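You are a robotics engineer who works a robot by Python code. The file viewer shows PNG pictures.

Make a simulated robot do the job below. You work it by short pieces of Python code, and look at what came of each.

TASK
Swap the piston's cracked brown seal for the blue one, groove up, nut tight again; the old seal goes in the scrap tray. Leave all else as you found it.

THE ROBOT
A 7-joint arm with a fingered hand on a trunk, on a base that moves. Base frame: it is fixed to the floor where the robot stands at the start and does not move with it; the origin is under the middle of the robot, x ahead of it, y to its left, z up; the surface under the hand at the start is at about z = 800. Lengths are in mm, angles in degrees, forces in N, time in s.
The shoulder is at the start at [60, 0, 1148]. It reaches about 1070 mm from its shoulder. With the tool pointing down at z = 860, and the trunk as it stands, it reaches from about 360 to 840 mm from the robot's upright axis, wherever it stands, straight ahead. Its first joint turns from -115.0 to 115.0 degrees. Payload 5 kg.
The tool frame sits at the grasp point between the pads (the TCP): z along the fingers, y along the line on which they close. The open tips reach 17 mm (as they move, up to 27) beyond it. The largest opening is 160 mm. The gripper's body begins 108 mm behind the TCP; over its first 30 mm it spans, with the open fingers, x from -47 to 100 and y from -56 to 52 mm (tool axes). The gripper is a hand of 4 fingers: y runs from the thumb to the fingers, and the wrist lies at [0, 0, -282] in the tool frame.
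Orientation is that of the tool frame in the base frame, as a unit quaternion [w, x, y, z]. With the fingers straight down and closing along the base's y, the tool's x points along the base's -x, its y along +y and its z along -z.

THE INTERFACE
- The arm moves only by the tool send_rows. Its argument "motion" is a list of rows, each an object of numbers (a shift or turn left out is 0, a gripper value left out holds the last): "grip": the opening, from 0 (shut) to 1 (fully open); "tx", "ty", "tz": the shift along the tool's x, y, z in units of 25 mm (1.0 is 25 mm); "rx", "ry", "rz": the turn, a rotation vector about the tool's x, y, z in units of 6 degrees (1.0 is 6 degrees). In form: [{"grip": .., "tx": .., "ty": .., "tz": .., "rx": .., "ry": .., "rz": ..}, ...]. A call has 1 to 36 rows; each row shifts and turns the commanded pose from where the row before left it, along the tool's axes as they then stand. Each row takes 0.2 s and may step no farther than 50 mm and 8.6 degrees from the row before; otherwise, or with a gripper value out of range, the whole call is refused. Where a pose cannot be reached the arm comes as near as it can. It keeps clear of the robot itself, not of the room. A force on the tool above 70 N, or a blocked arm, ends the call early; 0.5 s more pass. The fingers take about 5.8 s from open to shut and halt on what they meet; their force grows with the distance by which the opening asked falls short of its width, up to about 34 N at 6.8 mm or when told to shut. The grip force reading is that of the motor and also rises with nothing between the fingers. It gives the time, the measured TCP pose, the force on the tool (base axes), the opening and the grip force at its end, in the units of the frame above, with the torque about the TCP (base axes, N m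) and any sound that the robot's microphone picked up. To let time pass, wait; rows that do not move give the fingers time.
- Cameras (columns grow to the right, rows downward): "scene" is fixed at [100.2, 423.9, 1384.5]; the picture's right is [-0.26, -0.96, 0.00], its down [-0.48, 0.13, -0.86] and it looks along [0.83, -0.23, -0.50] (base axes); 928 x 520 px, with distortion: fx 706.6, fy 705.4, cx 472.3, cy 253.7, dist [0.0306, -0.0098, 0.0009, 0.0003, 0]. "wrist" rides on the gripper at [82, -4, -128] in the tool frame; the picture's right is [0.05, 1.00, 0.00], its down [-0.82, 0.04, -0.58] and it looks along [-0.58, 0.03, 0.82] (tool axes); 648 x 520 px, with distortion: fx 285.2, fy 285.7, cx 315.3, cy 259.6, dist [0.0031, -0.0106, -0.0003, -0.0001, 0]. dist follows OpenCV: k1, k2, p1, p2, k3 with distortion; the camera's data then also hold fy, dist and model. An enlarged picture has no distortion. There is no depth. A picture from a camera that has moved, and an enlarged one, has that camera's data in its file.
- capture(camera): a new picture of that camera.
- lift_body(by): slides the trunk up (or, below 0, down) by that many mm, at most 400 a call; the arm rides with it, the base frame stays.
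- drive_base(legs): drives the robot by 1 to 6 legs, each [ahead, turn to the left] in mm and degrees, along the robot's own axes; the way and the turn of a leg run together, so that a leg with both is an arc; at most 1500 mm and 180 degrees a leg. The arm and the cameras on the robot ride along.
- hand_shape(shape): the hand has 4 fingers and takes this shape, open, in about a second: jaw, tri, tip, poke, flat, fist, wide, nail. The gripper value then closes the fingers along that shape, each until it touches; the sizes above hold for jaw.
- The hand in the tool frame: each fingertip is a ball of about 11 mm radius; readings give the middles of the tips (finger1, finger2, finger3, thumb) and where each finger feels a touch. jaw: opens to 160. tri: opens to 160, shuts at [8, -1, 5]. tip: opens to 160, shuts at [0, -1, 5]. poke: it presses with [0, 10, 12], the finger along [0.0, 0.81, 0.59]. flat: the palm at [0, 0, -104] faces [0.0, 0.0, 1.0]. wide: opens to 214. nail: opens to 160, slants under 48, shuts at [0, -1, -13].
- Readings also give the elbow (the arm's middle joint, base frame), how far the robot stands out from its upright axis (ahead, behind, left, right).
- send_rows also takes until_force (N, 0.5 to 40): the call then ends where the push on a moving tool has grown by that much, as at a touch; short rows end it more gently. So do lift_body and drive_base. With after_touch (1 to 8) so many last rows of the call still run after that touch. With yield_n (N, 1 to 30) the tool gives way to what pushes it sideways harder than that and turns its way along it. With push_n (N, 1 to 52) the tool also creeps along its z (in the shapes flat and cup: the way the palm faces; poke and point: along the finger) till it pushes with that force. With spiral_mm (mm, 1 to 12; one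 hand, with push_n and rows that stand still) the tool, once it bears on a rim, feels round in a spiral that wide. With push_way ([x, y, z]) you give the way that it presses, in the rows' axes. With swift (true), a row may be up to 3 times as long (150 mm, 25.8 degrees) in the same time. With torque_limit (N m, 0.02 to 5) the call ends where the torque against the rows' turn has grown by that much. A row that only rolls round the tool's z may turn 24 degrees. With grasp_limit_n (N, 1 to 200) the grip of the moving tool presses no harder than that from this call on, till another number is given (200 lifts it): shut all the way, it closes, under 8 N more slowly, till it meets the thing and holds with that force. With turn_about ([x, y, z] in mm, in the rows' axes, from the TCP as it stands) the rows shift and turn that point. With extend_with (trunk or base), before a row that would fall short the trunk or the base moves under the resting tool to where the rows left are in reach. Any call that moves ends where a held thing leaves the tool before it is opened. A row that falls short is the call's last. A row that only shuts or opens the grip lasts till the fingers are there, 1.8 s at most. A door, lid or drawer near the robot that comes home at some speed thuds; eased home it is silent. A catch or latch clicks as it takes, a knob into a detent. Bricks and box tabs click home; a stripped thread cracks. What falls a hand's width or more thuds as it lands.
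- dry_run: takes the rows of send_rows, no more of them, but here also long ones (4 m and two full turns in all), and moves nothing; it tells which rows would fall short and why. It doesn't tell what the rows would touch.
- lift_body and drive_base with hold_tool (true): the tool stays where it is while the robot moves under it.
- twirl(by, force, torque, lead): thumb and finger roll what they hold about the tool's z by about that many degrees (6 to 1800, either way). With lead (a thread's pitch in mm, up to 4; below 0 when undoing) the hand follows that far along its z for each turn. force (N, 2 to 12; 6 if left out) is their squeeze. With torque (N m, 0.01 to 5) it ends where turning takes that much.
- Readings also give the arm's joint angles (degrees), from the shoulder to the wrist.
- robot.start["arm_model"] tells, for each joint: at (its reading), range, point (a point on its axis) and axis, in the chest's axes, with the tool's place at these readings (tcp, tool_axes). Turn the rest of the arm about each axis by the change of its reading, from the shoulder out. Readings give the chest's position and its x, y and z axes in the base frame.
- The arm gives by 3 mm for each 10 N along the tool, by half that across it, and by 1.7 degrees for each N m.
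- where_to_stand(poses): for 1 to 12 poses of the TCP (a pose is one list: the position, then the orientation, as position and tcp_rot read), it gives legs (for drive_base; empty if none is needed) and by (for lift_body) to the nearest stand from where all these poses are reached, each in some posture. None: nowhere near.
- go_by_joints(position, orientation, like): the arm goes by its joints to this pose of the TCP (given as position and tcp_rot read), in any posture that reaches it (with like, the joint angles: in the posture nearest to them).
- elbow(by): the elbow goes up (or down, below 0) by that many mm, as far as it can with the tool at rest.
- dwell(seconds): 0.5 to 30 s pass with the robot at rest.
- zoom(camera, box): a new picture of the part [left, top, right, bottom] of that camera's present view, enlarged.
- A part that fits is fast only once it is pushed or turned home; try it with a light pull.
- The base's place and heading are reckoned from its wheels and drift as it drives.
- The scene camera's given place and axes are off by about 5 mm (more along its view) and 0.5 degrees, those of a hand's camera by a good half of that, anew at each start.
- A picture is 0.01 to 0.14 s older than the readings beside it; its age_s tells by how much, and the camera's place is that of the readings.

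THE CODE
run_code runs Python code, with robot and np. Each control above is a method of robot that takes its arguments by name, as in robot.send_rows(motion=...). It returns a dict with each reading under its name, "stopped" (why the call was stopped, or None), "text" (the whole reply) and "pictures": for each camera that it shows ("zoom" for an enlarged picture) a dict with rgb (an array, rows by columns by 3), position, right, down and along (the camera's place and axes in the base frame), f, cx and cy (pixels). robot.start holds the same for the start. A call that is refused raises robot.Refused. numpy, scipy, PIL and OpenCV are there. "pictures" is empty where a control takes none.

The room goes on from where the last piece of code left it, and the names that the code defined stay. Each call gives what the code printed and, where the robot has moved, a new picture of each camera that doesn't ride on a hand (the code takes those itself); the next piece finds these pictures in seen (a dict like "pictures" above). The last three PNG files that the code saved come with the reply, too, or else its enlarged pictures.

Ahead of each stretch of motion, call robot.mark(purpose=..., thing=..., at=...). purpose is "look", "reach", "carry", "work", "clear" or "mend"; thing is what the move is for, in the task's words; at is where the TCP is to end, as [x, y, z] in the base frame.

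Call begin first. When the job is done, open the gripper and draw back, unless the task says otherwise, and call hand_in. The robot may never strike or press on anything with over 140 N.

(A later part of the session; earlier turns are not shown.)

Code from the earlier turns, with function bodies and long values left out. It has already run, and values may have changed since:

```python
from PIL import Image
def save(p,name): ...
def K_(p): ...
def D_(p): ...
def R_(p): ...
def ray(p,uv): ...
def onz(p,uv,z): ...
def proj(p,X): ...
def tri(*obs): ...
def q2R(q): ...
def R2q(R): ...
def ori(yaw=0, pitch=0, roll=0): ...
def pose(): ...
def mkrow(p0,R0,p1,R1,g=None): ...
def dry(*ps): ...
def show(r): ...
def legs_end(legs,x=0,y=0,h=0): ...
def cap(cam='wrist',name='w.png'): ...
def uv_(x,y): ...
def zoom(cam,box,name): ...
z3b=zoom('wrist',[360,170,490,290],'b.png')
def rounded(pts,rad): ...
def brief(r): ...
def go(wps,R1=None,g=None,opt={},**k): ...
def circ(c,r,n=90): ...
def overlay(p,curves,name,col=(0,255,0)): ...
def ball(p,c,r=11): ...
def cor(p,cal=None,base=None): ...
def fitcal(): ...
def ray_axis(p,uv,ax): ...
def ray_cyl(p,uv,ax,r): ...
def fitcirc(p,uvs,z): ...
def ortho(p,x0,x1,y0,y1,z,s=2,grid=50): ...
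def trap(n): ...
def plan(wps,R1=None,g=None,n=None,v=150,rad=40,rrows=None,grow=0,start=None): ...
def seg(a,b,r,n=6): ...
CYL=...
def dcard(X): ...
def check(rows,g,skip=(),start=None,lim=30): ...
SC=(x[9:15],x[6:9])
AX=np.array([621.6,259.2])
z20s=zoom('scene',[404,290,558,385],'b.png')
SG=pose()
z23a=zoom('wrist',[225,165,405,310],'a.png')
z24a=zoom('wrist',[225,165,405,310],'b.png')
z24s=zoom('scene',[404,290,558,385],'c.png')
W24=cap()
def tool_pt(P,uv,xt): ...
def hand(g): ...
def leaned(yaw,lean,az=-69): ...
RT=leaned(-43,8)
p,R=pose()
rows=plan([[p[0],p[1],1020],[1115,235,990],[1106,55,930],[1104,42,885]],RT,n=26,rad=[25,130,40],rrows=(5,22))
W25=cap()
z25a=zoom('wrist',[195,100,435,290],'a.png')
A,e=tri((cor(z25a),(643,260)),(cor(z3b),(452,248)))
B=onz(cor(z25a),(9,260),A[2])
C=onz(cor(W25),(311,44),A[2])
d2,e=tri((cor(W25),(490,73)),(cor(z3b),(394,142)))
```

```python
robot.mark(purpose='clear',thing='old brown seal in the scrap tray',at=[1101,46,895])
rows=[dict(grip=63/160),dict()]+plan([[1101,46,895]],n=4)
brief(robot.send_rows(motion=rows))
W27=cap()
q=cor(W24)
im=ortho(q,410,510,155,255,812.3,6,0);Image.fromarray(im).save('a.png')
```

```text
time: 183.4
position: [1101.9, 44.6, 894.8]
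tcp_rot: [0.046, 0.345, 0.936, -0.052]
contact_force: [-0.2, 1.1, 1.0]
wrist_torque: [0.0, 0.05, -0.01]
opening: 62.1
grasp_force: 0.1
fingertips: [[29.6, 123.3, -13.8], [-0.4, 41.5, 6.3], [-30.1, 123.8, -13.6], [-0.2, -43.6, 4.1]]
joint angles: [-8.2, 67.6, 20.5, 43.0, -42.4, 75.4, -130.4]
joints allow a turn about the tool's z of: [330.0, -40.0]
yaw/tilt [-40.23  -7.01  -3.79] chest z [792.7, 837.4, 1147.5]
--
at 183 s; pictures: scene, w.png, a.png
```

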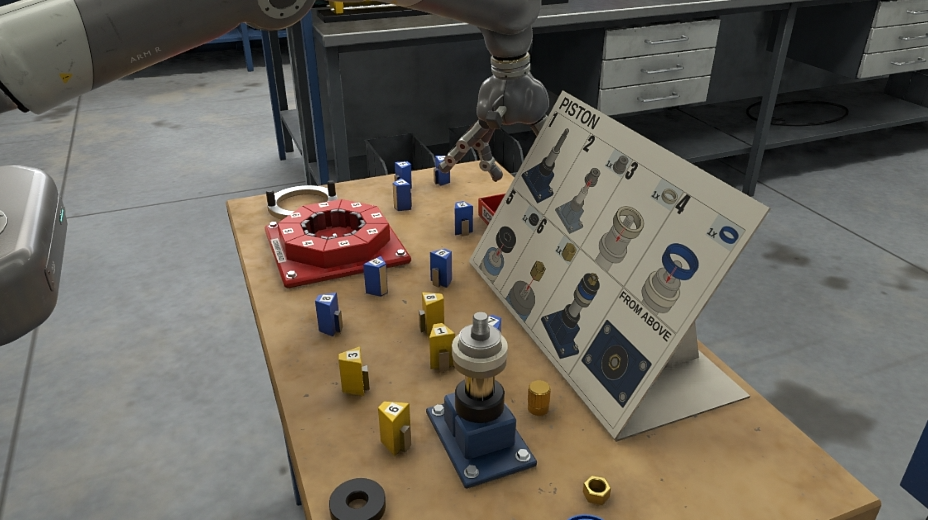

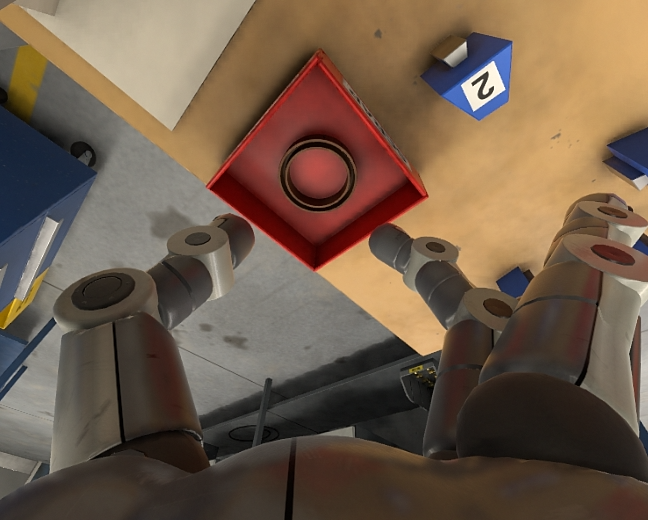

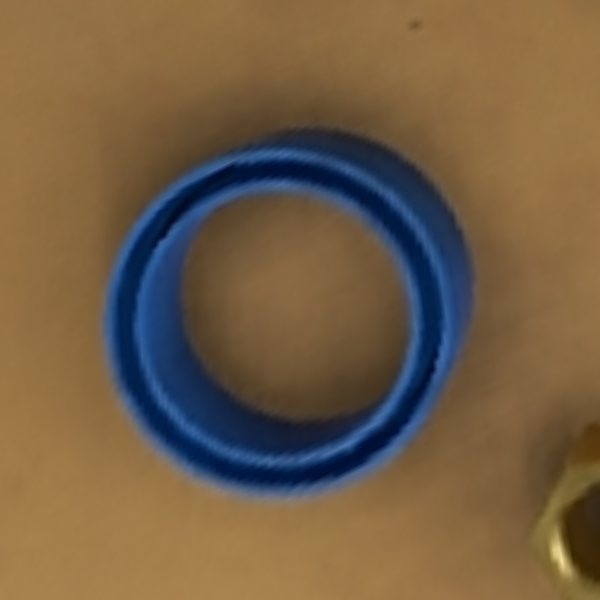

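```python
BP=np.array([456.5,201.3]);BY=-170
rows=plan([[1108,70,945],[1110,250,1030],[620,250,1030],[*BP,1010],[*BP,850]],ori(BY),g=70,n=32,rad=[30,130,100,70],rrows=(5,28));check(rows,70)
print(robot.dry_run(motion=rows)['text'])
```

```text
clear {('spare', 'die2'): (23.4, 0), ('thumb', 'card'): (26.2, 4), ('thumb', 'blue'): (21.4, 31), ('finger', 'blue'): (22.9, 31)} max turn 7.2 max step 42.0
every row is in reach
fingertips at the last pose, as now bent (base frame): [[506.0, 86.0, 864.0], [463.0, 161.0, 843.0], [447.0, 75.0, 864.0], [448.0, 246.0, 845.0]]
at 183 s; pictures: scene
```

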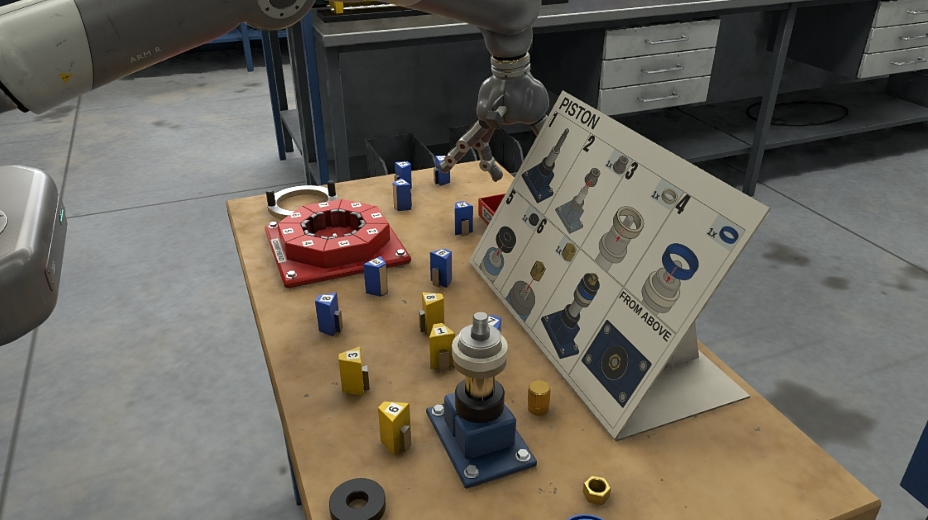

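```python
robot.mark(purpose='reach',thing='blue seal',at=[*BP,818])
brief(robot.send_rows(motion=rows))
W28=cap();z28a=zoom('wrist',[225,135,405,280],'a.png');z28s=zoom('scene',[404,290,558,385],'b.png')
```

```text
time: 190.3
position: [454.5, 203.3, 850.0]
tcp_rot: [0.0, 0.996, 0.087, 0.002]
contact_force: [-0.4, -0.5, 0.0]
wrist_torque: [0.02, -0.04, 0.01]
opening: 69.2
grasp_force: 0.2
fingertips: [[29.6, 123.3, -13.8], [-0.6, 44.7, 5.7], [-30.1, 123.8, -13.6], [0.6, -47.0, 4.5]]
joint angles: [33.7, 54.4, -6.8, 73.8, -9.3, 61.3, -61.8]
joints allow a turn about the tool's z of: [290.0, -130.0]
yaw/tilt [-170.02    0.23    0.02] chest z [792.4, 837.4, 1147.5]
--
at 190 s; pictures: scene, w.png, a.png, b.png
```

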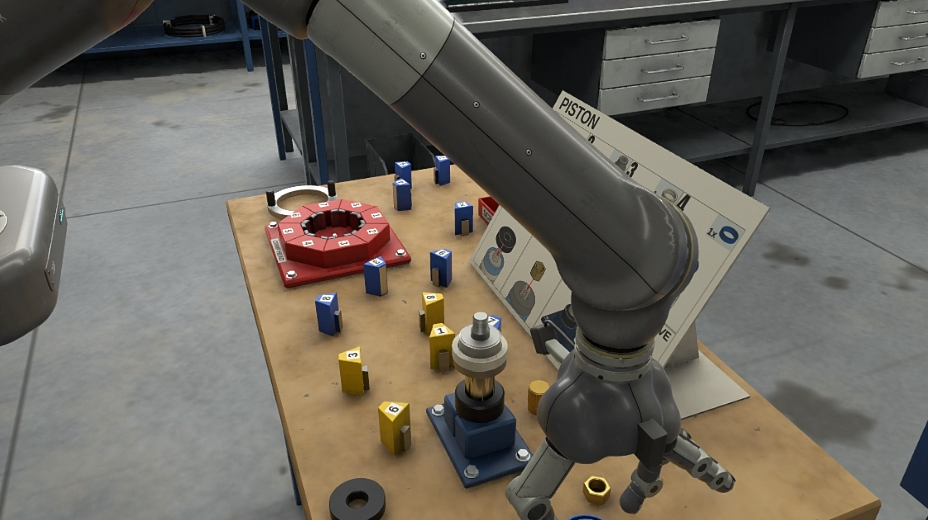

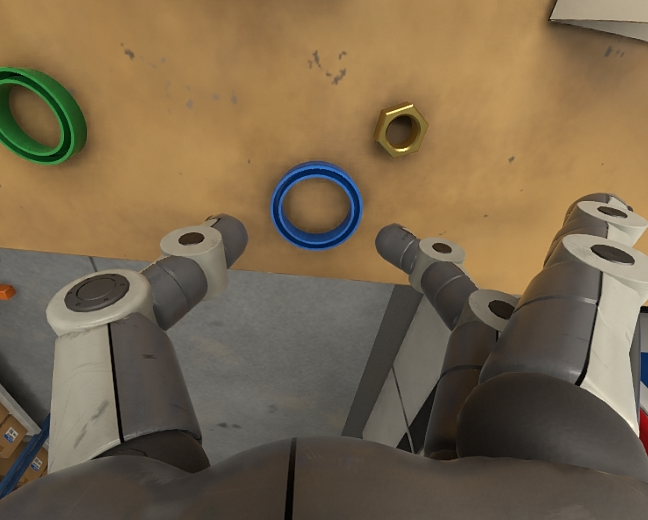

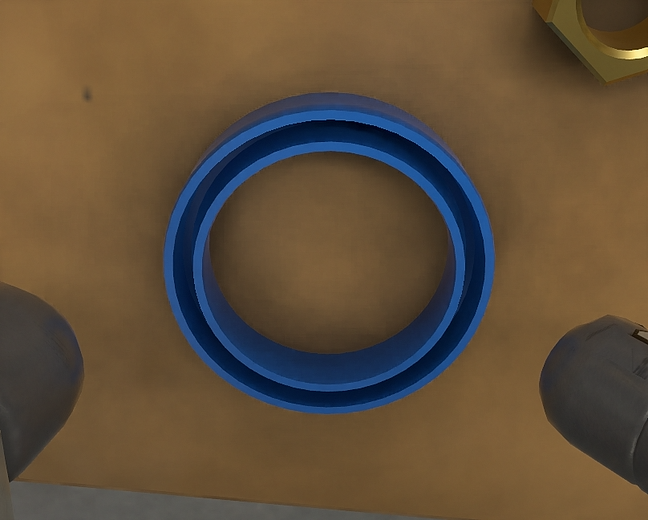

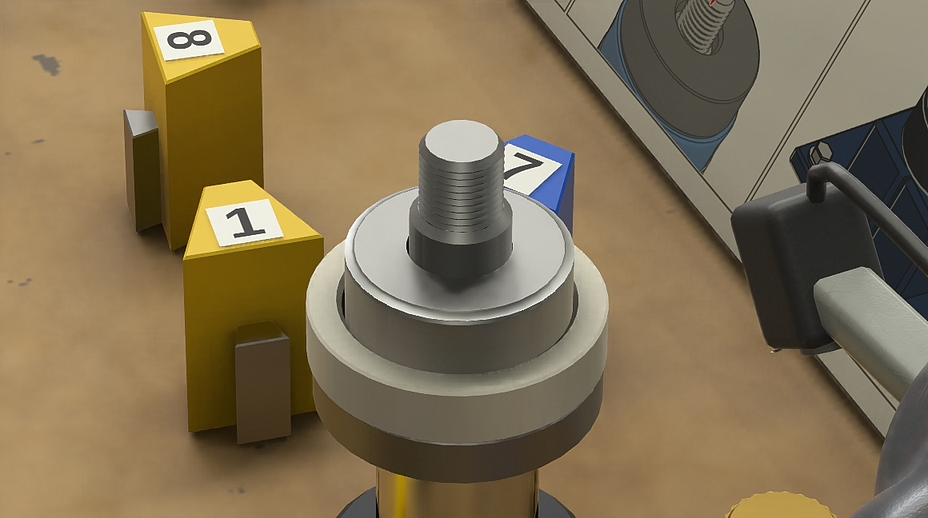

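```python
c,e=fitcirc(cor(z28a),[(329,109),(163,260),(329,414),(495,260)],812.2);print(c,e)
p,R=pose()
go([[*c[:2],836],[*c[:2],824]],R,n=4,rad=6)
brief(robot.send_rows(motion=[dict(tz=d/25) for d in (2,2,1.5,1,1,1,1)],until_force=2.5))
z29a=zoom('wrist',[225,165,405,310],'a.png')
```

```text
[455.74 199.71  29.36] 0.01
time: 191.6
position: [456.0, 198.2, 822.5]
tcp_rot: [0.0, 0.996, 0.087, 0.003]
contact_force: [0.0, -0.2, -0.8]
wrist_torque: [-0.05, 0.0, -0.03]
opening: 69.2
grasp_force: 0.0
fingertips: [[29.6, 123.3, -13.8], [-0.6, 44.7, 5.7], [-30.1, 123.8, -13.6], [0.6, -47.0, 4.5]]
joint angles: [33.7, 57.3, -6.5, 72.5, -8.6, 59.3, -60.9]
joints allow a turn about the tool's z of: [280.0, -130.0]
yaw/tilt [-170.02    0.34    0.03] chest z [792.4, 837.4, 1147.5]
--
time: 193.1
position: [456.3, 199.8, 818.2]
tcp_rot: [0.0, 0.996, 0.087, 0.002]
contact_force: [-1.1, 0.7, 1.2]
wrist_torque: [-0.06, -0.03, 0.0]
opening: 69.4
grasp_force: 0.1
fingertips: [[29.6, 123.3, -13.8], [-0.6, 44.7, 5.7], [-30.1, 123.8, -13.6], [0.6, -47.0, 4.5]]
touch: [-, [-2.9, 45.4, 18.5], -, -]
joint angles: [33.8, 57.6, -6.4, 72.6, -8.4, 58.7, -60.8]
joints allow a turn about the tool's z of: [280.0, -130.0]
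stopped in row 5: the force on the tool changed by as much as was asked; the commanded pose now lies on the row's line, as far along as the tool got
yaw/tilt [-170.02    0.23    0.02] chest z [792.4, 837.5, 1147.5]
--
at 193 s; pictures: scene, a.png
```

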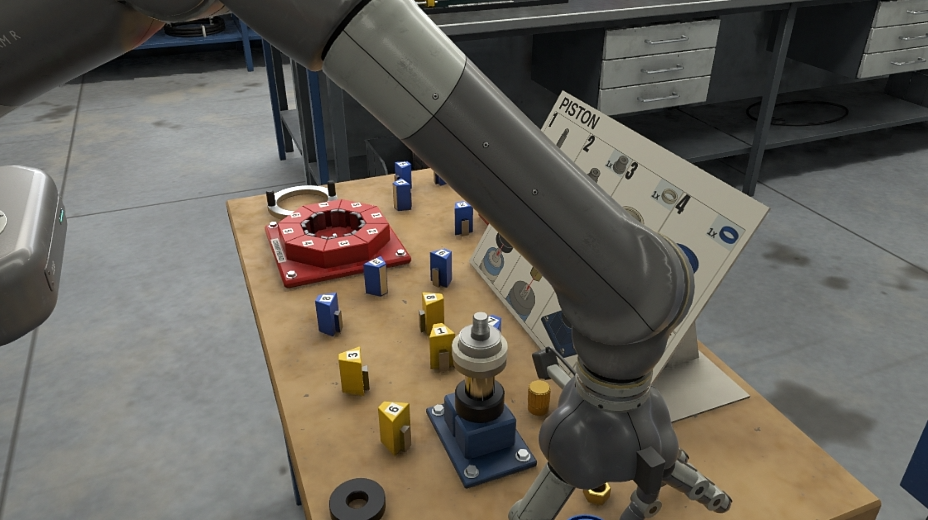

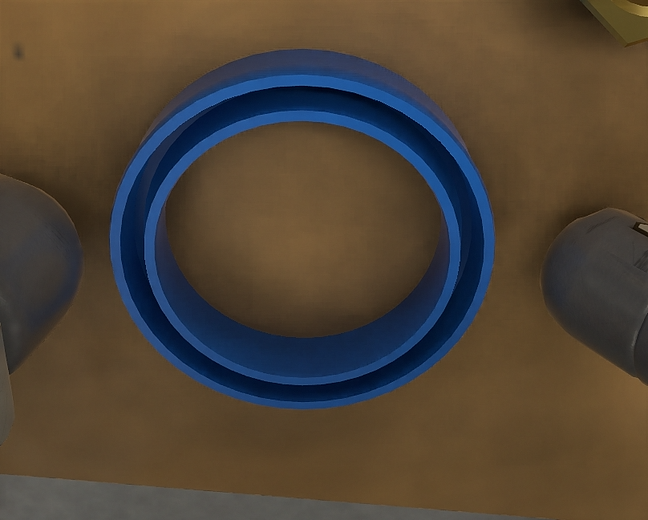

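```python
c,e=fitcirc(cor(z29a),[(302,73),(110,238),(302,409),(495,243)],812.0);print(c,e)
p,R=pose();t=R.inv().apply(np.r_[c[:2],812]-p);print(t)
p_,R_s=SG;c0,e=fitcirc(cor(z23a),[(318,94),(121,258),(314,429),(511,262)],944);print('old seal in tool',R_s.inv().apply(np.r_[c0[:2],944]-p_),c0)
brief(robot.send_rows(motion=[dict(tx=float(t[0])/25,ty=float(t[1])/25,tz=-0.2/25),dict(grip=0.0)],grasp_limit_n=10))
z30a=zoom('wrist',[225,165,405,310],'a.png')
```

```text
[455.97 200.44  29.23] 0.04
[-0.24 -0.69  6.2 ]
old seal in tool [-0.49 -0.72  3.4 ] [622.26 258.24  29.19]
time: 194.7
position: [456.6, 200.4, 818.0]
tcp_rot: [0.0, 0.996, 0.087, 0.002]
contact_force: [-0.6, 0.3, 0.9]
wrist_torque: [0.03, -0.01, 0.01]
opening: 53.7
grasp_force: 9.9
fingertips: [[30.0, 113.2, -5.8], [0.2, 37.5, 5.5], [-30.2, 112.8, -6.1], [-0.2, -40.2, 4.3]]
touch: [-, [0.7, 29.2, 6.8], -, [-0.8, -29.4, 7.0]]
joint angles: [33.7, 57.5, -6.5, 72.8, -8.4, 58.8, -60.8]
joints allow a turn about the tool's z of: [280.0, -130.0]
yaw/tilt [-170.02    0.23    0.02] chest z [792.4, 837.5, 1147.5]
--
at 195 s; pictures: scene, a.png
```

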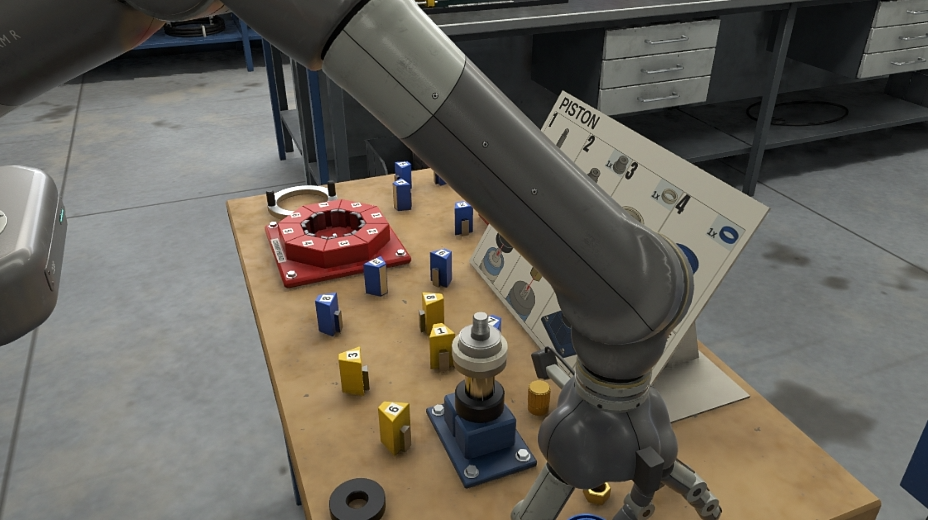

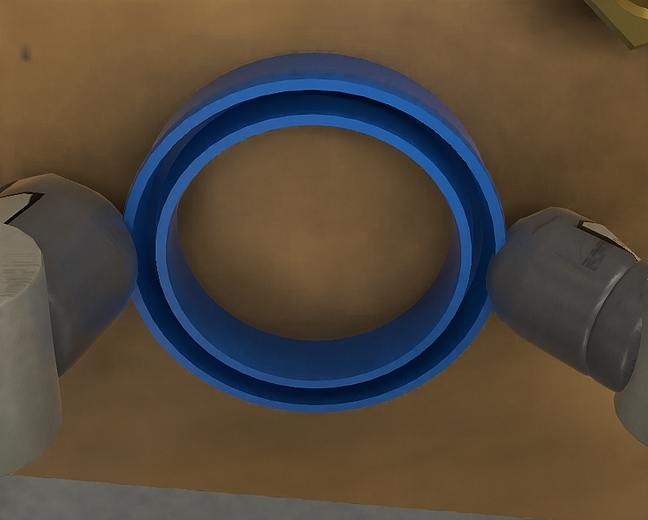

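```python
robot.mark(purpose='carry',thing='blue seal onto the piston',at=[622.7,259.2,950])
brief(robot.send_rows(motion=[dict(tz=-d/25) for d in (3,6,8,8)]))
z31a=zoom('wrist',[225,165,405,310],'a.png')
del CYL['blue']
p,R=pose()
rows=plan([[p[0],p[1],1010],[622.7,259.2,1022],[622.7,259.2,992]],ori(-66),n=22,rad=[60,22],rrows=(4,21));check(rows,54)
```

```text
time: 195.9
position: [455.1, 200.0, 843.8]
tcp_rot: [0.0, 0.996, 0.087, 0.002]
contact_force: [0.3, 0.1, -0.1]
wrist_torque: [0.03, 0.0, -0.03]
opening: 53.4
grasp_force: 9.8
fingertips: [[29.5, 95.8, 3.9], [0.2, 37.5, 5.5], [-30.4, 94.9, 4.1], [-0.2, -40.2, 4.3]]
touch: [-, [0.8, 28.9, 5.7], -, [-0.8, -29.2, 7.1]]
joint angles: [33.6, 55.2, -6.7, 73.2, -9.3, 61.0, -61.5]
joints allow a turn about the tool's z of: [290.0, -130.0]
yaw/tilt [-170.02    0.23    0.02] chest z [792.4, 837.4, 1147.5]
--
clear {('thumb', 'stud'): (20.5, 21), ('finger', 'stud'): (20.7, 21), ('thumb', 'piston'): (29.0, 21), ('finger', 'piston'): (28.8, 21)} max turn 8.0 max step 20.3
at 196 s; pictures: scene, a.png
```

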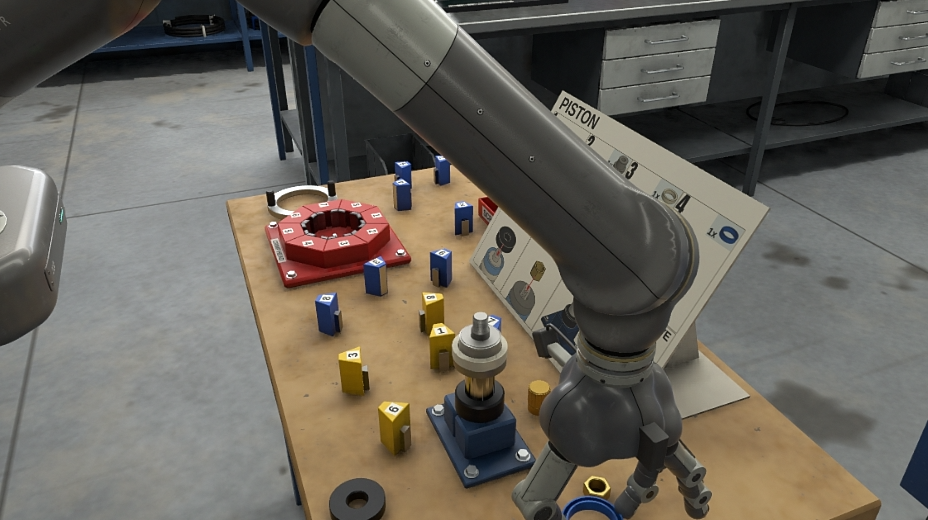

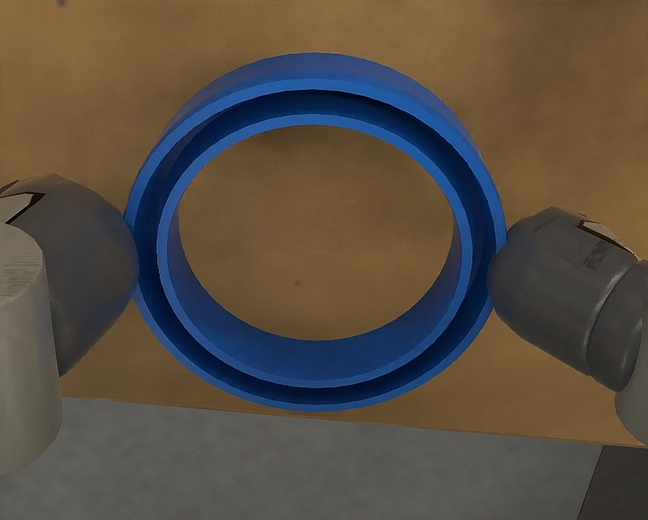

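```python
rows=plan([[p[0],p[1],1010],[622.7,259.2,1022],[622.7,259.2,972]],ori(-66),n=23,rad=[60,22],rrows=(4,21));check(rows,54)
brief(robot.send_rows(motion=rows))
z32a=zoom('wrist',[225,165,405,310],'a.png');z32s=zoom('scene',[404,290,558,385],'b.png')
```

```text
clear {('thumb', 'stud'): (16.0, 22), ('finger', 'stud'): (17.0, 21), ('thumb', 'piston'): (9.8, 22), ('finger', 'piston'): (9.5, 22)} max turn 8.0 max step 20.3
time: 200.8
position: [624.1, 259.4, 970.3]
tcp_rot: [0.0, 0.547, 0.837, -0.003]
contact_force: [0.4, -0.4, -0.2]
wrist_torque: [0.0, 0.0, 0.01]
opening: 53.6
grasp_force: 10.1
fingertips: [[29.5, 95.8, 3.9], [0.2, 37.5, 5.5], [-30.4, 94.9, 4.1], [-0.2, -40.2, 4.3]]
touch: [-, [1.5, 29.5, 5.6], -, [-0.6, -29.2, 6.4]]
joint angles: [37.8, 28.9, 15.7, 101.2, -25.9, 59.7, -140.6]
joints allow a turn about the tool's z of: [360.0, -50.0]
yaw/tilt [-66.33  -0.19  -0.29] chest z [792.4, 837.4, 1147.6]
--
at 201 s; pictures: scene, a.png, b.png
```

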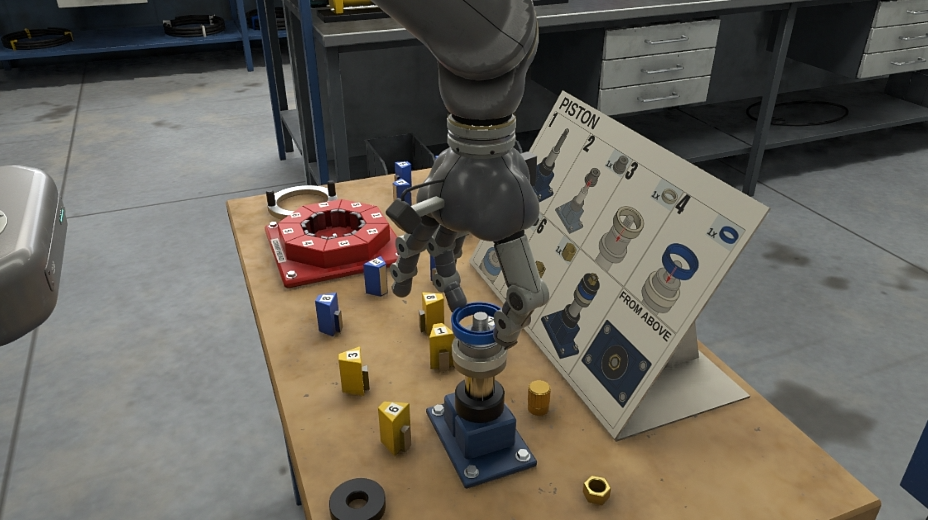

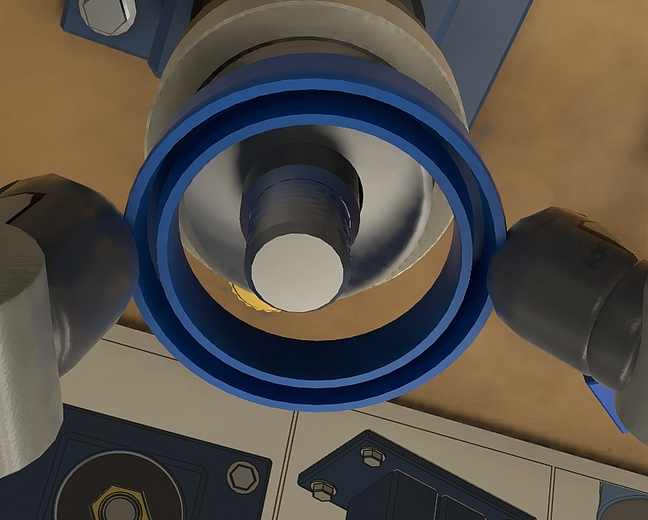

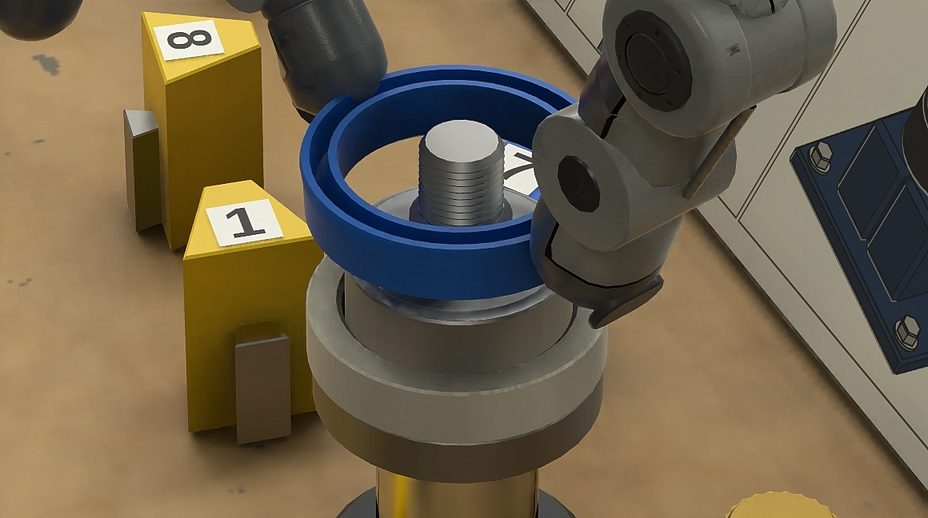

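```python
p,R=pose()
c,e=fitcirc(cor(z32a),[(316,78),(124,243),(314,412),(508,247)],p[2]-6.1);st=onz(cor(z32a),(297,273),969.7);print(c,e,st,st[:2]-c[:2])
st0=onz(cor(z23a),(307,377.5),969.7);print('ref',st0[:2]-c0[:2])
st1=onz(cor(z24a),(313.5,299.5),969.7);c1,_=fitcirc(cor(z24a),[(318,94),(121,258),(314,429),(511,262)],965.3-3.4);print('ref1',st1[:2]-c1[:2])
print('scene lateral',ray_axis(cor(z32s,*SC),(299.5,170),AX),ray_axis(cor(z24s,*SC),(304.5,170),AX),ray_axis(cor(z20s,*SC),(305,255),AX))
```

```text
[624.98 259.29  29.2 ] 0.08 [621.79 259.48 969.7 ] [-3.19  0.19]
ref [-1.64  0.81]
ref1 [-1.07  1.33]
scene lateral (-30.17, 963.5) (-29.24, 963.4) (-29.35, 943.7)
at 201 s; pictures: none, as the robot has not moved
```

```python
p,R=pose();a=p+[-2.3,-0.3,-4]
rows=[mkrow(p,R,a,R)];q_=a
for d in (2,2,1.5,1.5,1.5,2,2,2,1.5,1,1,1): rows.append(mkrow(q_,R,q_-[0,0,d],R));q_=q_-[0,0,d]
brief(robot.send_rows(motion=rows,until_force=5))
z33a=zoom('wrist',[225,165,405,310],'a.png');z33s=zoom('scene',[404,290,558,385],'b.png')
```

```text
time: 203.7
position: [621.7, 258.4, 949.2]
tcp_rot: [-0.001, 0.547, 0.837, -0.004]
contact_force: [-0.2, 0.3, 4.7]
wrist_torque: [-0.01, 0.04, -0.01]
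opening: 53.6
grasp_force: 10.0
fingertips: [[29.5, 95.8, 3.9], [0.2, 37.5, 5.5], [-30.4, 94.9, 4.1], [-0.2, -40.2, 4.3]]
touch: [-, [0.9, 29.2, 6.2], -, [-0.9, -28.6, 6.0]]
joint angles: [37.7, 30.8, 15.3, 101.7, -25.8, 56.7, -139.3]
joints allow a turn about the tool's z of: [360.0, -50.0]
yaw/tilt [-66.33  -0.15  -0.45] chest z [792.5, 837.7, 1147.6]
--
at 204 s; pictures: scene, a.png, b.png
```

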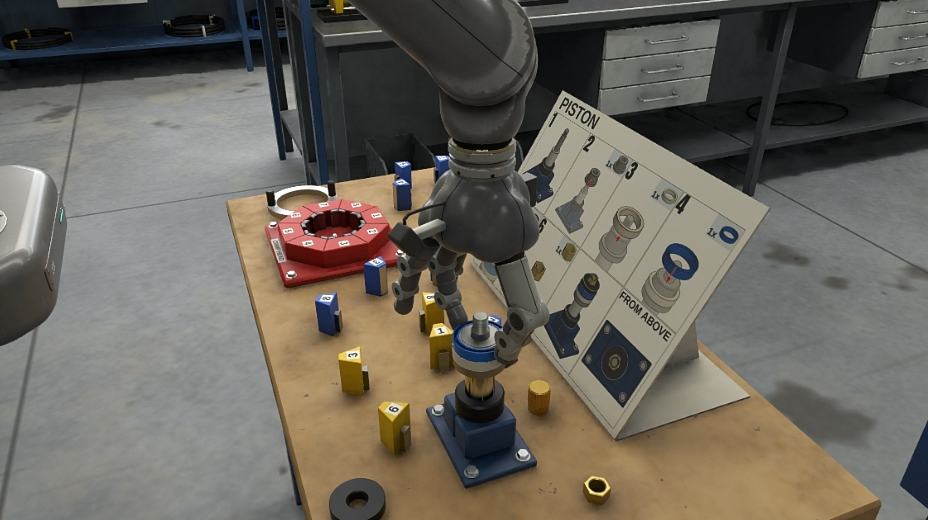

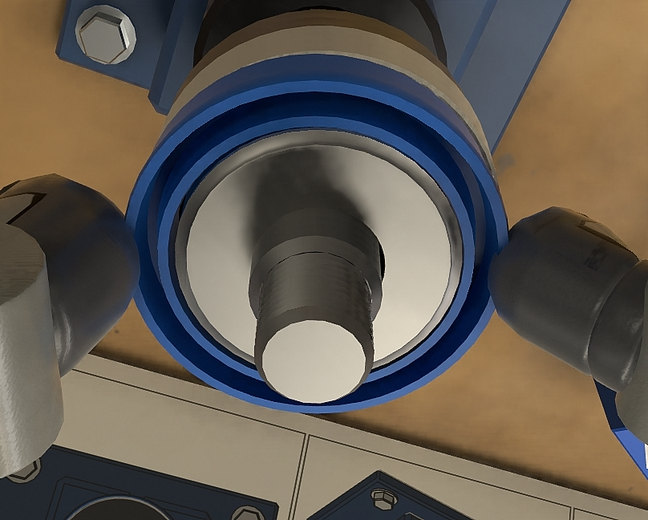

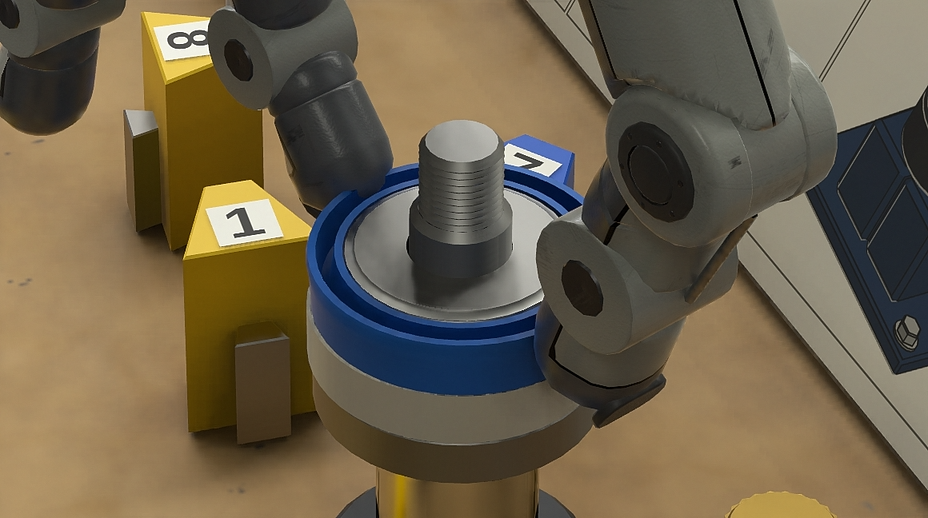

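```python
robot.mark(purpose='clear',thing='blue seal',at=[622,259,1000])
brief(robot.send_rows(motion=[dict(grip=68/160)]))
z34s=zoom('scene',[404,290,558,385],'b.png')
robot.mark(purpose='reach',thing='black washer',at=[563.6,405.3,818])
p,R=pose()
rows=plan([[p[0],p[1],1015],[563.6,405.3,995],[563.6,405.3,836]],ori(-66),n=17,rad=[22,70]);check(rows,68)
brief(robot.send_rows(motion=rows))
z35a=zoom('wrist',[225,145,405,290],'a.png');z35s=zoom('scene',[404,290,558,385],'b.png')
```

```text
time: 206.1
position: [621.7, 258.4, 949.5]
tcp_rot: [-0.001, 0.547, 0.837, -0.003]
contact_force: [0.0, -0.1, 0.2]
mean force: [0.05, -0.02, 0.58]
wrist_torque: [-0.03, 0.0, 0.0]
opening: 67.5
grasp_force: 0.0
fingertips: [[30.7, 123.6, -14.2], [-0.1, 44.6, 5.8], [-29.9, 122.6, -14.5], [0.1, -46.3, 3.7]]
joint angles: [37.7, 30.8, 15.4, 101.7, -25.7, 56.9, -139.5]
joints allow a turn about the tool's z of: [360.0, -50.0]
yaw/tilt [-66.33  -0.09  -0.35] chest z [792.5, 837.4, 1147.5]
--
clear {('thumb', 'piston'): (4.0, 0), ('thumb', 'stud'): (24.3, 1), ('finger', 'piston'): (2.0, 0), ('finger', 'stud'): (22.7, 0), ('thumb', 'washer'): (11.8, 16), ('finger', 'washer'): (11.0, 16), ('thumb', 'green'): (19.5, 16), ('spare', 'die6'): (27.6, 16)} max turn 0.0 max step 27.0
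time: 209.9
position: [562.8, 405.7, 834.5]
tcp_rot: [-0.001, 0.544, 0.839, 0.001]
contact_force: [0.5, 1.1, -0.1]
wrist_torque: [0.0, -0.04, 0.01]
opening: 67.6
grasp_force: 0.1
fingertips: [[30.1, 123.9, -14.8], [-0.1, 44.6, 5.8], [-30.0, 124.8, -14.6], [-0.1, -47.3, 4.2]]
joint angles: [48.1, 32.4, 10.0, 122.9, -20.1, 29.8, -143.2]
joints allow a turn about the tool's z of: [360.0, -60.0]
yaw/tilt [-65.92   0.16   0.03] chest z [792.5, 837.6, 1147.5]
--
at 210 s; pictures: scene, a.png, b.png
```

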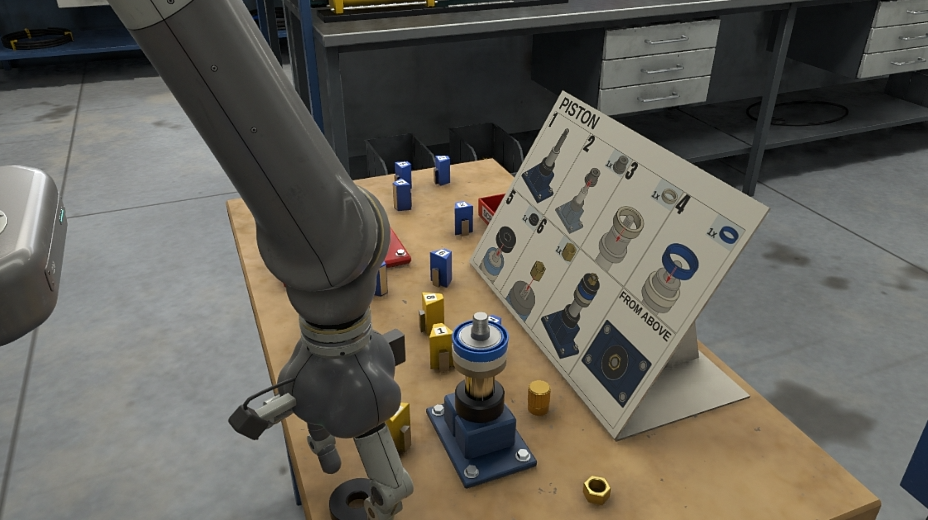

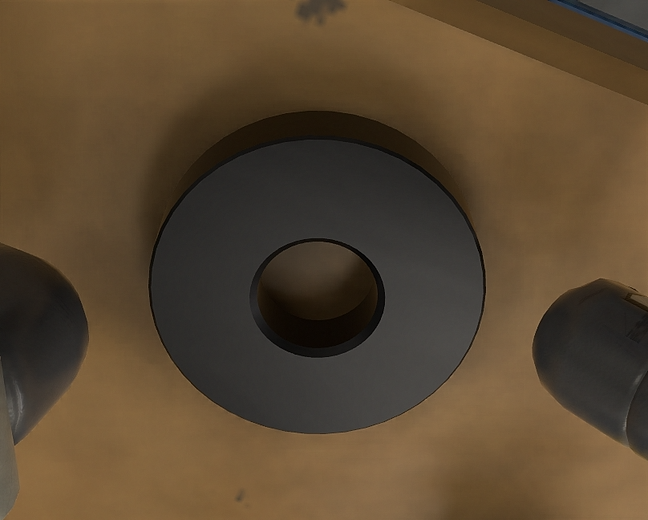

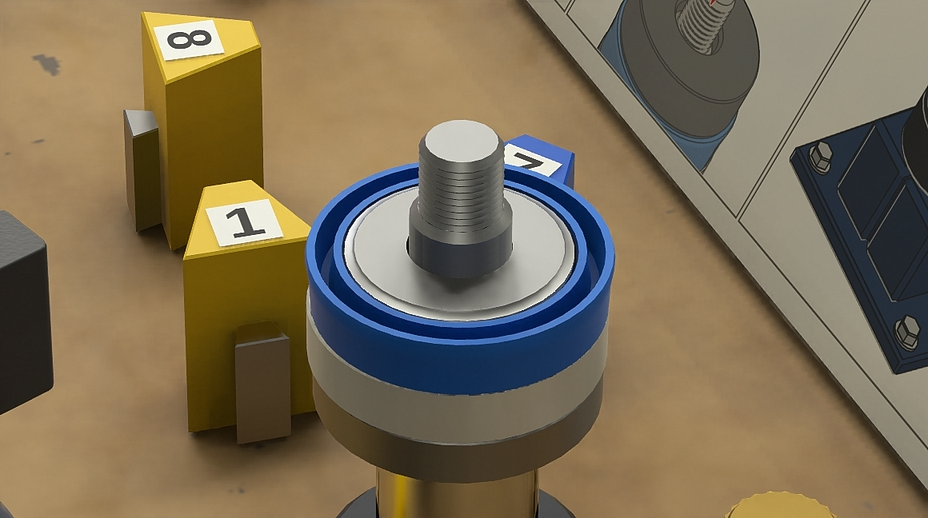

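```python
c,e=fitcirc(cor(z35a),[(317,136),(148,285),(317,434),(487,290)],812.3);print(c,e)
p,R=pose();t=R.inv().apply(np.r_[c[:2],818]-p);print(t)
rows=[dict(tx=float(t[0]+.2)/25,ty=float(t[1]+.6)/25,tz=4.5/25)]+[dict(tz=d/25) for d in (4.5,3,2,1.5,1,1,1,1)]
brief(robot.send_rows(motion=rows,until_force=3))
z36a=zoom('wrist',[225,165,405,310],'a.png')
brief(robot.send_rows(motion=[dict(grip=0.0)],grasp_limit_n=14))
z37a=zoom('wrist',[225,165,405,310],'b.png')
```

```text
[563.69 403.84  28.02] 0.12
[-2.1   0.05 16.49]
time: 212.1
position: [563.9, 405.0, 817.7]
tcp_rot: [0.0, 0.544, 0.839, 0.002]
contact_force: [-0.3, -0.9, 2.2]
wrist_torque: [0.06, -0.05, -0.03]
opening: 67.8
grasp_force: 0.1
fingertips: [[30.1, 123.9, -14.8], [-0.1, 44.6, 5.8], [-30.0, 124.8, -14.6], [-0.1, -47.3, 4.2]]
touch: [-, [-1.1, 45.1, 19.3], -, -]
joint angles: [47.4, 34.6, 9.4, 122.5, -20.3, 27.7, -141.8]
joints allow a turn about the tool's z of: [360.0, -60.0]
stopped in row 8: the force on the tool changed by as much as was asked; the commanded pose now lies on the row's line, as far along as the tool got
yaw/tilt [-65.92   0.12   0.19] chest z [792.4, 837.5, 1147.5]
--
time: 213.8
position: [563.6, 404.9, 817.7]
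tcp_rot: [-0.001, 0.544, 0.839, 0.0]
contact_force: [-0.4, -0.4, 0.8]
mean force: [-0.18, -0.03, 1.11]
wrist_torque: [-0.03, 0.02, 0.0]
opening: 48.5
grasp_force: 14.3
fingertips: [[30.4, 112.6, -3.9], [-0.1, 34.7, 6.2], [-30.1, 110.9, -3.7], [0.0, -35.9, 4.2]]
touch: [-, [-0.1, 26.5, 6.9], -, [0.0, -27.1, 7.0]]
joint angles: [47.2, 34.5, 9.3, 122.6, -20.3, 27.5, -141.6]
joints allow a turn about the tool's z of: [360.0, -60.0]
yaw/tilt [-65.92   0.1   -0.06] chest z [792.4, 837.5, 1147.6]
--
at 214 s; pictures: scene, a.png, b.png
```

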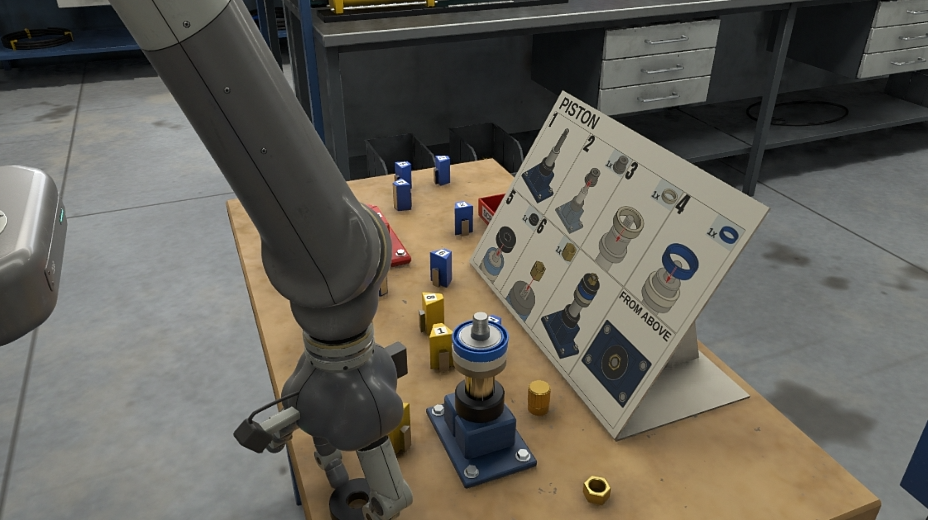

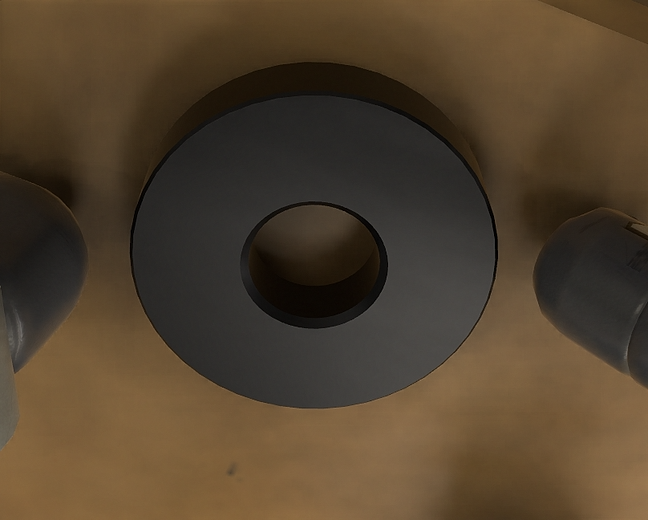

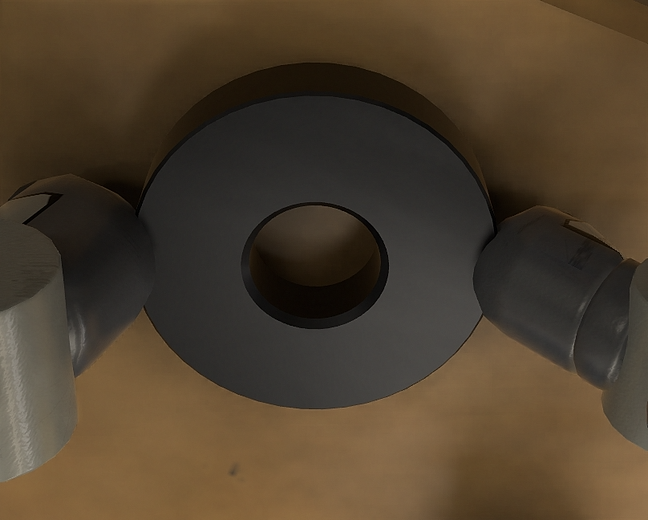

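```python
robot.mark(purpose='carry',thing='black washer onto the piston',at=[622,259.2,962])
brief(robot.send_rows(motion=[dict(tz=-d/25) for d in (2,4,6,6)]))
z38a=zoom('wrist',[225,165,405,310],'a.png')
```

```text
time: 215.0
position: [563.7, 404.8, 836.7]
tcp_rot: [-0.001, 0.543, 0.84, 0.001]
contact_force: [0.9, 0.9, -1.5]
wrist_torque: [0.02, -0.02, 0.0]
opening: 48.2
grasp_force: 14.5
fingertips: [[30.6, 95.4, 4.9], [-0.1, 34.7, 6.2], [-29.6, 96.0, 4.2], [0.0, -35.9, 4.2]]
touch: [-, [0.2, 27.5, 6.9], -, [0.2, -25.9, 6.5]]
joint angles: [48.1, 32.2, 10.3, 122.9, -20.4, 30.0, -142.9]
joints allow a turn about the tool's z of: [360.0, -60.0]
yaw/tilt [-65.76   0.16   0.03] chest z [792.4, 837.4, 1147.5]
--
at 215 s; pictures: scene, a.png
```

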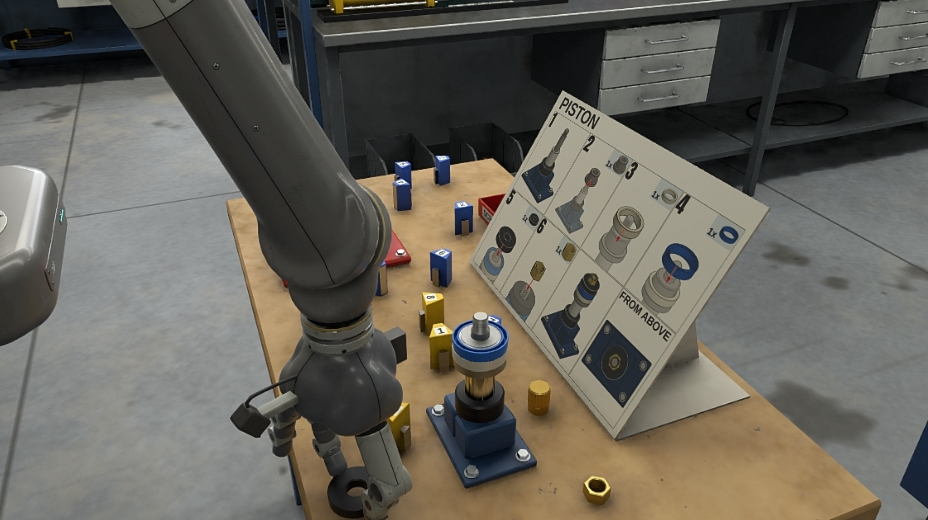

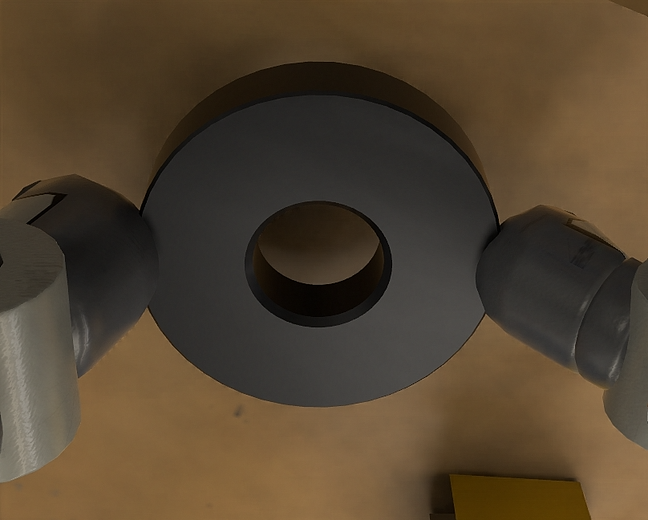

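```python
del CYL['washer']
p,R=pose()
rows=plan([[p[0],p[1],1000],[621.8,259.0,1016],[621.8,259.0,994]],R,n=20,rad=[70,16]);check(rows,50)
brief(robot.send_rows(motion=rows))
z39a=zoom('wrist',[225,155,405,300],'a.png');z39s=zoom('scene',[404,275,558,370],'b.png')
```

```text
clear {('thumb', 'green'): (29.3, 0), ('spare', 'die6'): (28.8, 0), ('thumb', 'stud'): (20.6, 19), ('finger', 'stud'): (19.2, 19)} max turn 0.0 max step 20.9
time: 219.4
position: [621.2, 257.5, 993.8]
tcp_rot: [-0.001, 0.544, 0.839, 0.001]
contact_force: [0.3, -0.5, -2.1]
wrist_torque: [-0.05, 0.0, 0.0]
opening: 48.1
grasp_force: 14.1
fingertips: [[30.6, 95.4, 4.9], [-0.1, 34.7, 6.2], [-30.6, 94.9, 3.6], [0.0, -35.9, 4.2]]
touch: [-, [0.1, 27.6, 6.6], -, [-1.1, -26.1, 7.3]]
joint angles: [39.1, 27.6, 17.1, 99.6, -27.0, 63.7, -142.8]
joints allow a turn about the tool's z of: [360.0, -40.0]
yaw/tilt [-65.92   0.16   0.03] chest z [792.4, 837.3, 1147.5]
--
at 219 s; pictures: scene, a.png, b.png
```

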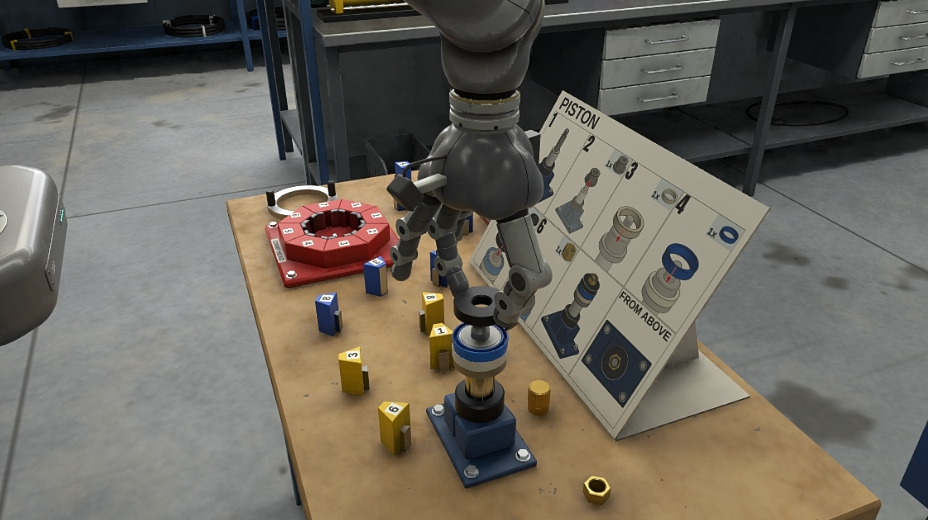

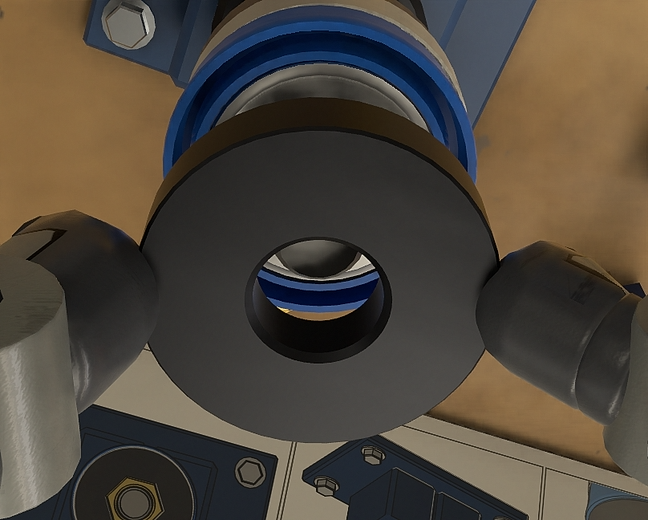

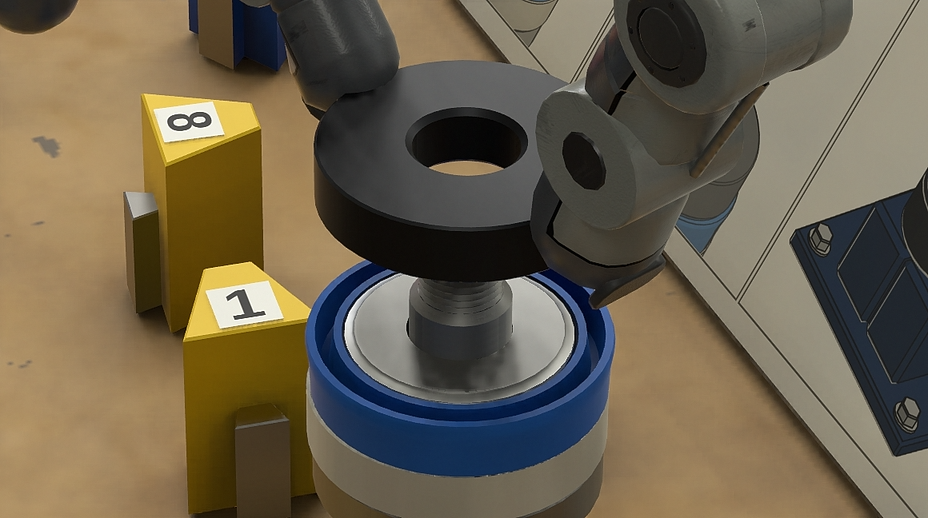

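```python
p,R=pose()
c,e=fitcirc(cor(z39a),[(318,236),(245,299),(318,363),(391,300)],p[2]-5.8);print('washer',c,e)
print('blue',fitcirc(cor(z39a),[(321,20),(163,158),(477,160)],944))
print(tri((cor(z39a),(318,299.5)),(cor(z39s,*SC),(466.5,141))),ray_axis(cor(z39s,*SC),(466.5,141),AX),ray_axis(cor(z35s,*SC),(461,141),AX))
```

```text
washer [621.29 257.12  11.26] 0.06
blue (array([621.36, 257.75,  29.51]), 0.0)
(array([620.83, 258.38, 988.58]), [0.47, 0.47]) (0.63, 987.9) (-0.18, 969.5)
at 219 s; pictures: none, as the robot has not moved
```

```python
def down_rows(dxy,steps):
    p,R=pose();rows=[];q_=p
    for i,d in enumerate(steps):
        n_=q_+[dxy[0]*(i==0),dxy[1]*(i==0),-d];rows.append(mkrow(q_,R,n_,R));q_=n_
    return rows
brief(robot.send_rows(motion=down_rows((0.2,0.8),(3,3,3,3,3,2.5,2,2,2,2,2,2,1.5,1,1)),until_force=5))
z40a=zoom('wrist',[225,165,405,310],'a.png');z40s=zoom('scene',[404,290,558,385],'b.png')
```

```text
time: 223.3
position: [621.8, 259.7, 964.3]
tcp_rot: [-0.001, 0.544, 0.839, 0.001]
contact_force: [-0.6, 0.5, -1.6]
wrist_torque: [0.01, -0.01, 0.02]
opening: 48.0
grasp_force: 14.1
fingertips: [[30.6, 95.4, 4.9], [-0.1, 34.7, 6.2], [-30.6, 94.9, 3.6], [-0.3, -37.4, 4.2]]
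touch: [-, [0.2, 27.4, 6.8], -, [-0.1, -26.7, 6.9]]
joint angles: [38.8, 29.8, 16.7, 101.1, -26.6, 59.2, -140.6]
joints allow a turn about the tool's z of: [360.0, -50.0]
stopped in row 15: the force on the tool changed by as much as was asked; the commanded pose now lies on the row's line, as far along as the tool got
yaw/tilt [-65.92   0.16   0.03] chest z [792.4, 837.4, 1147.5]
--
at 223 s; pictures: scene, a.png, b.png
```

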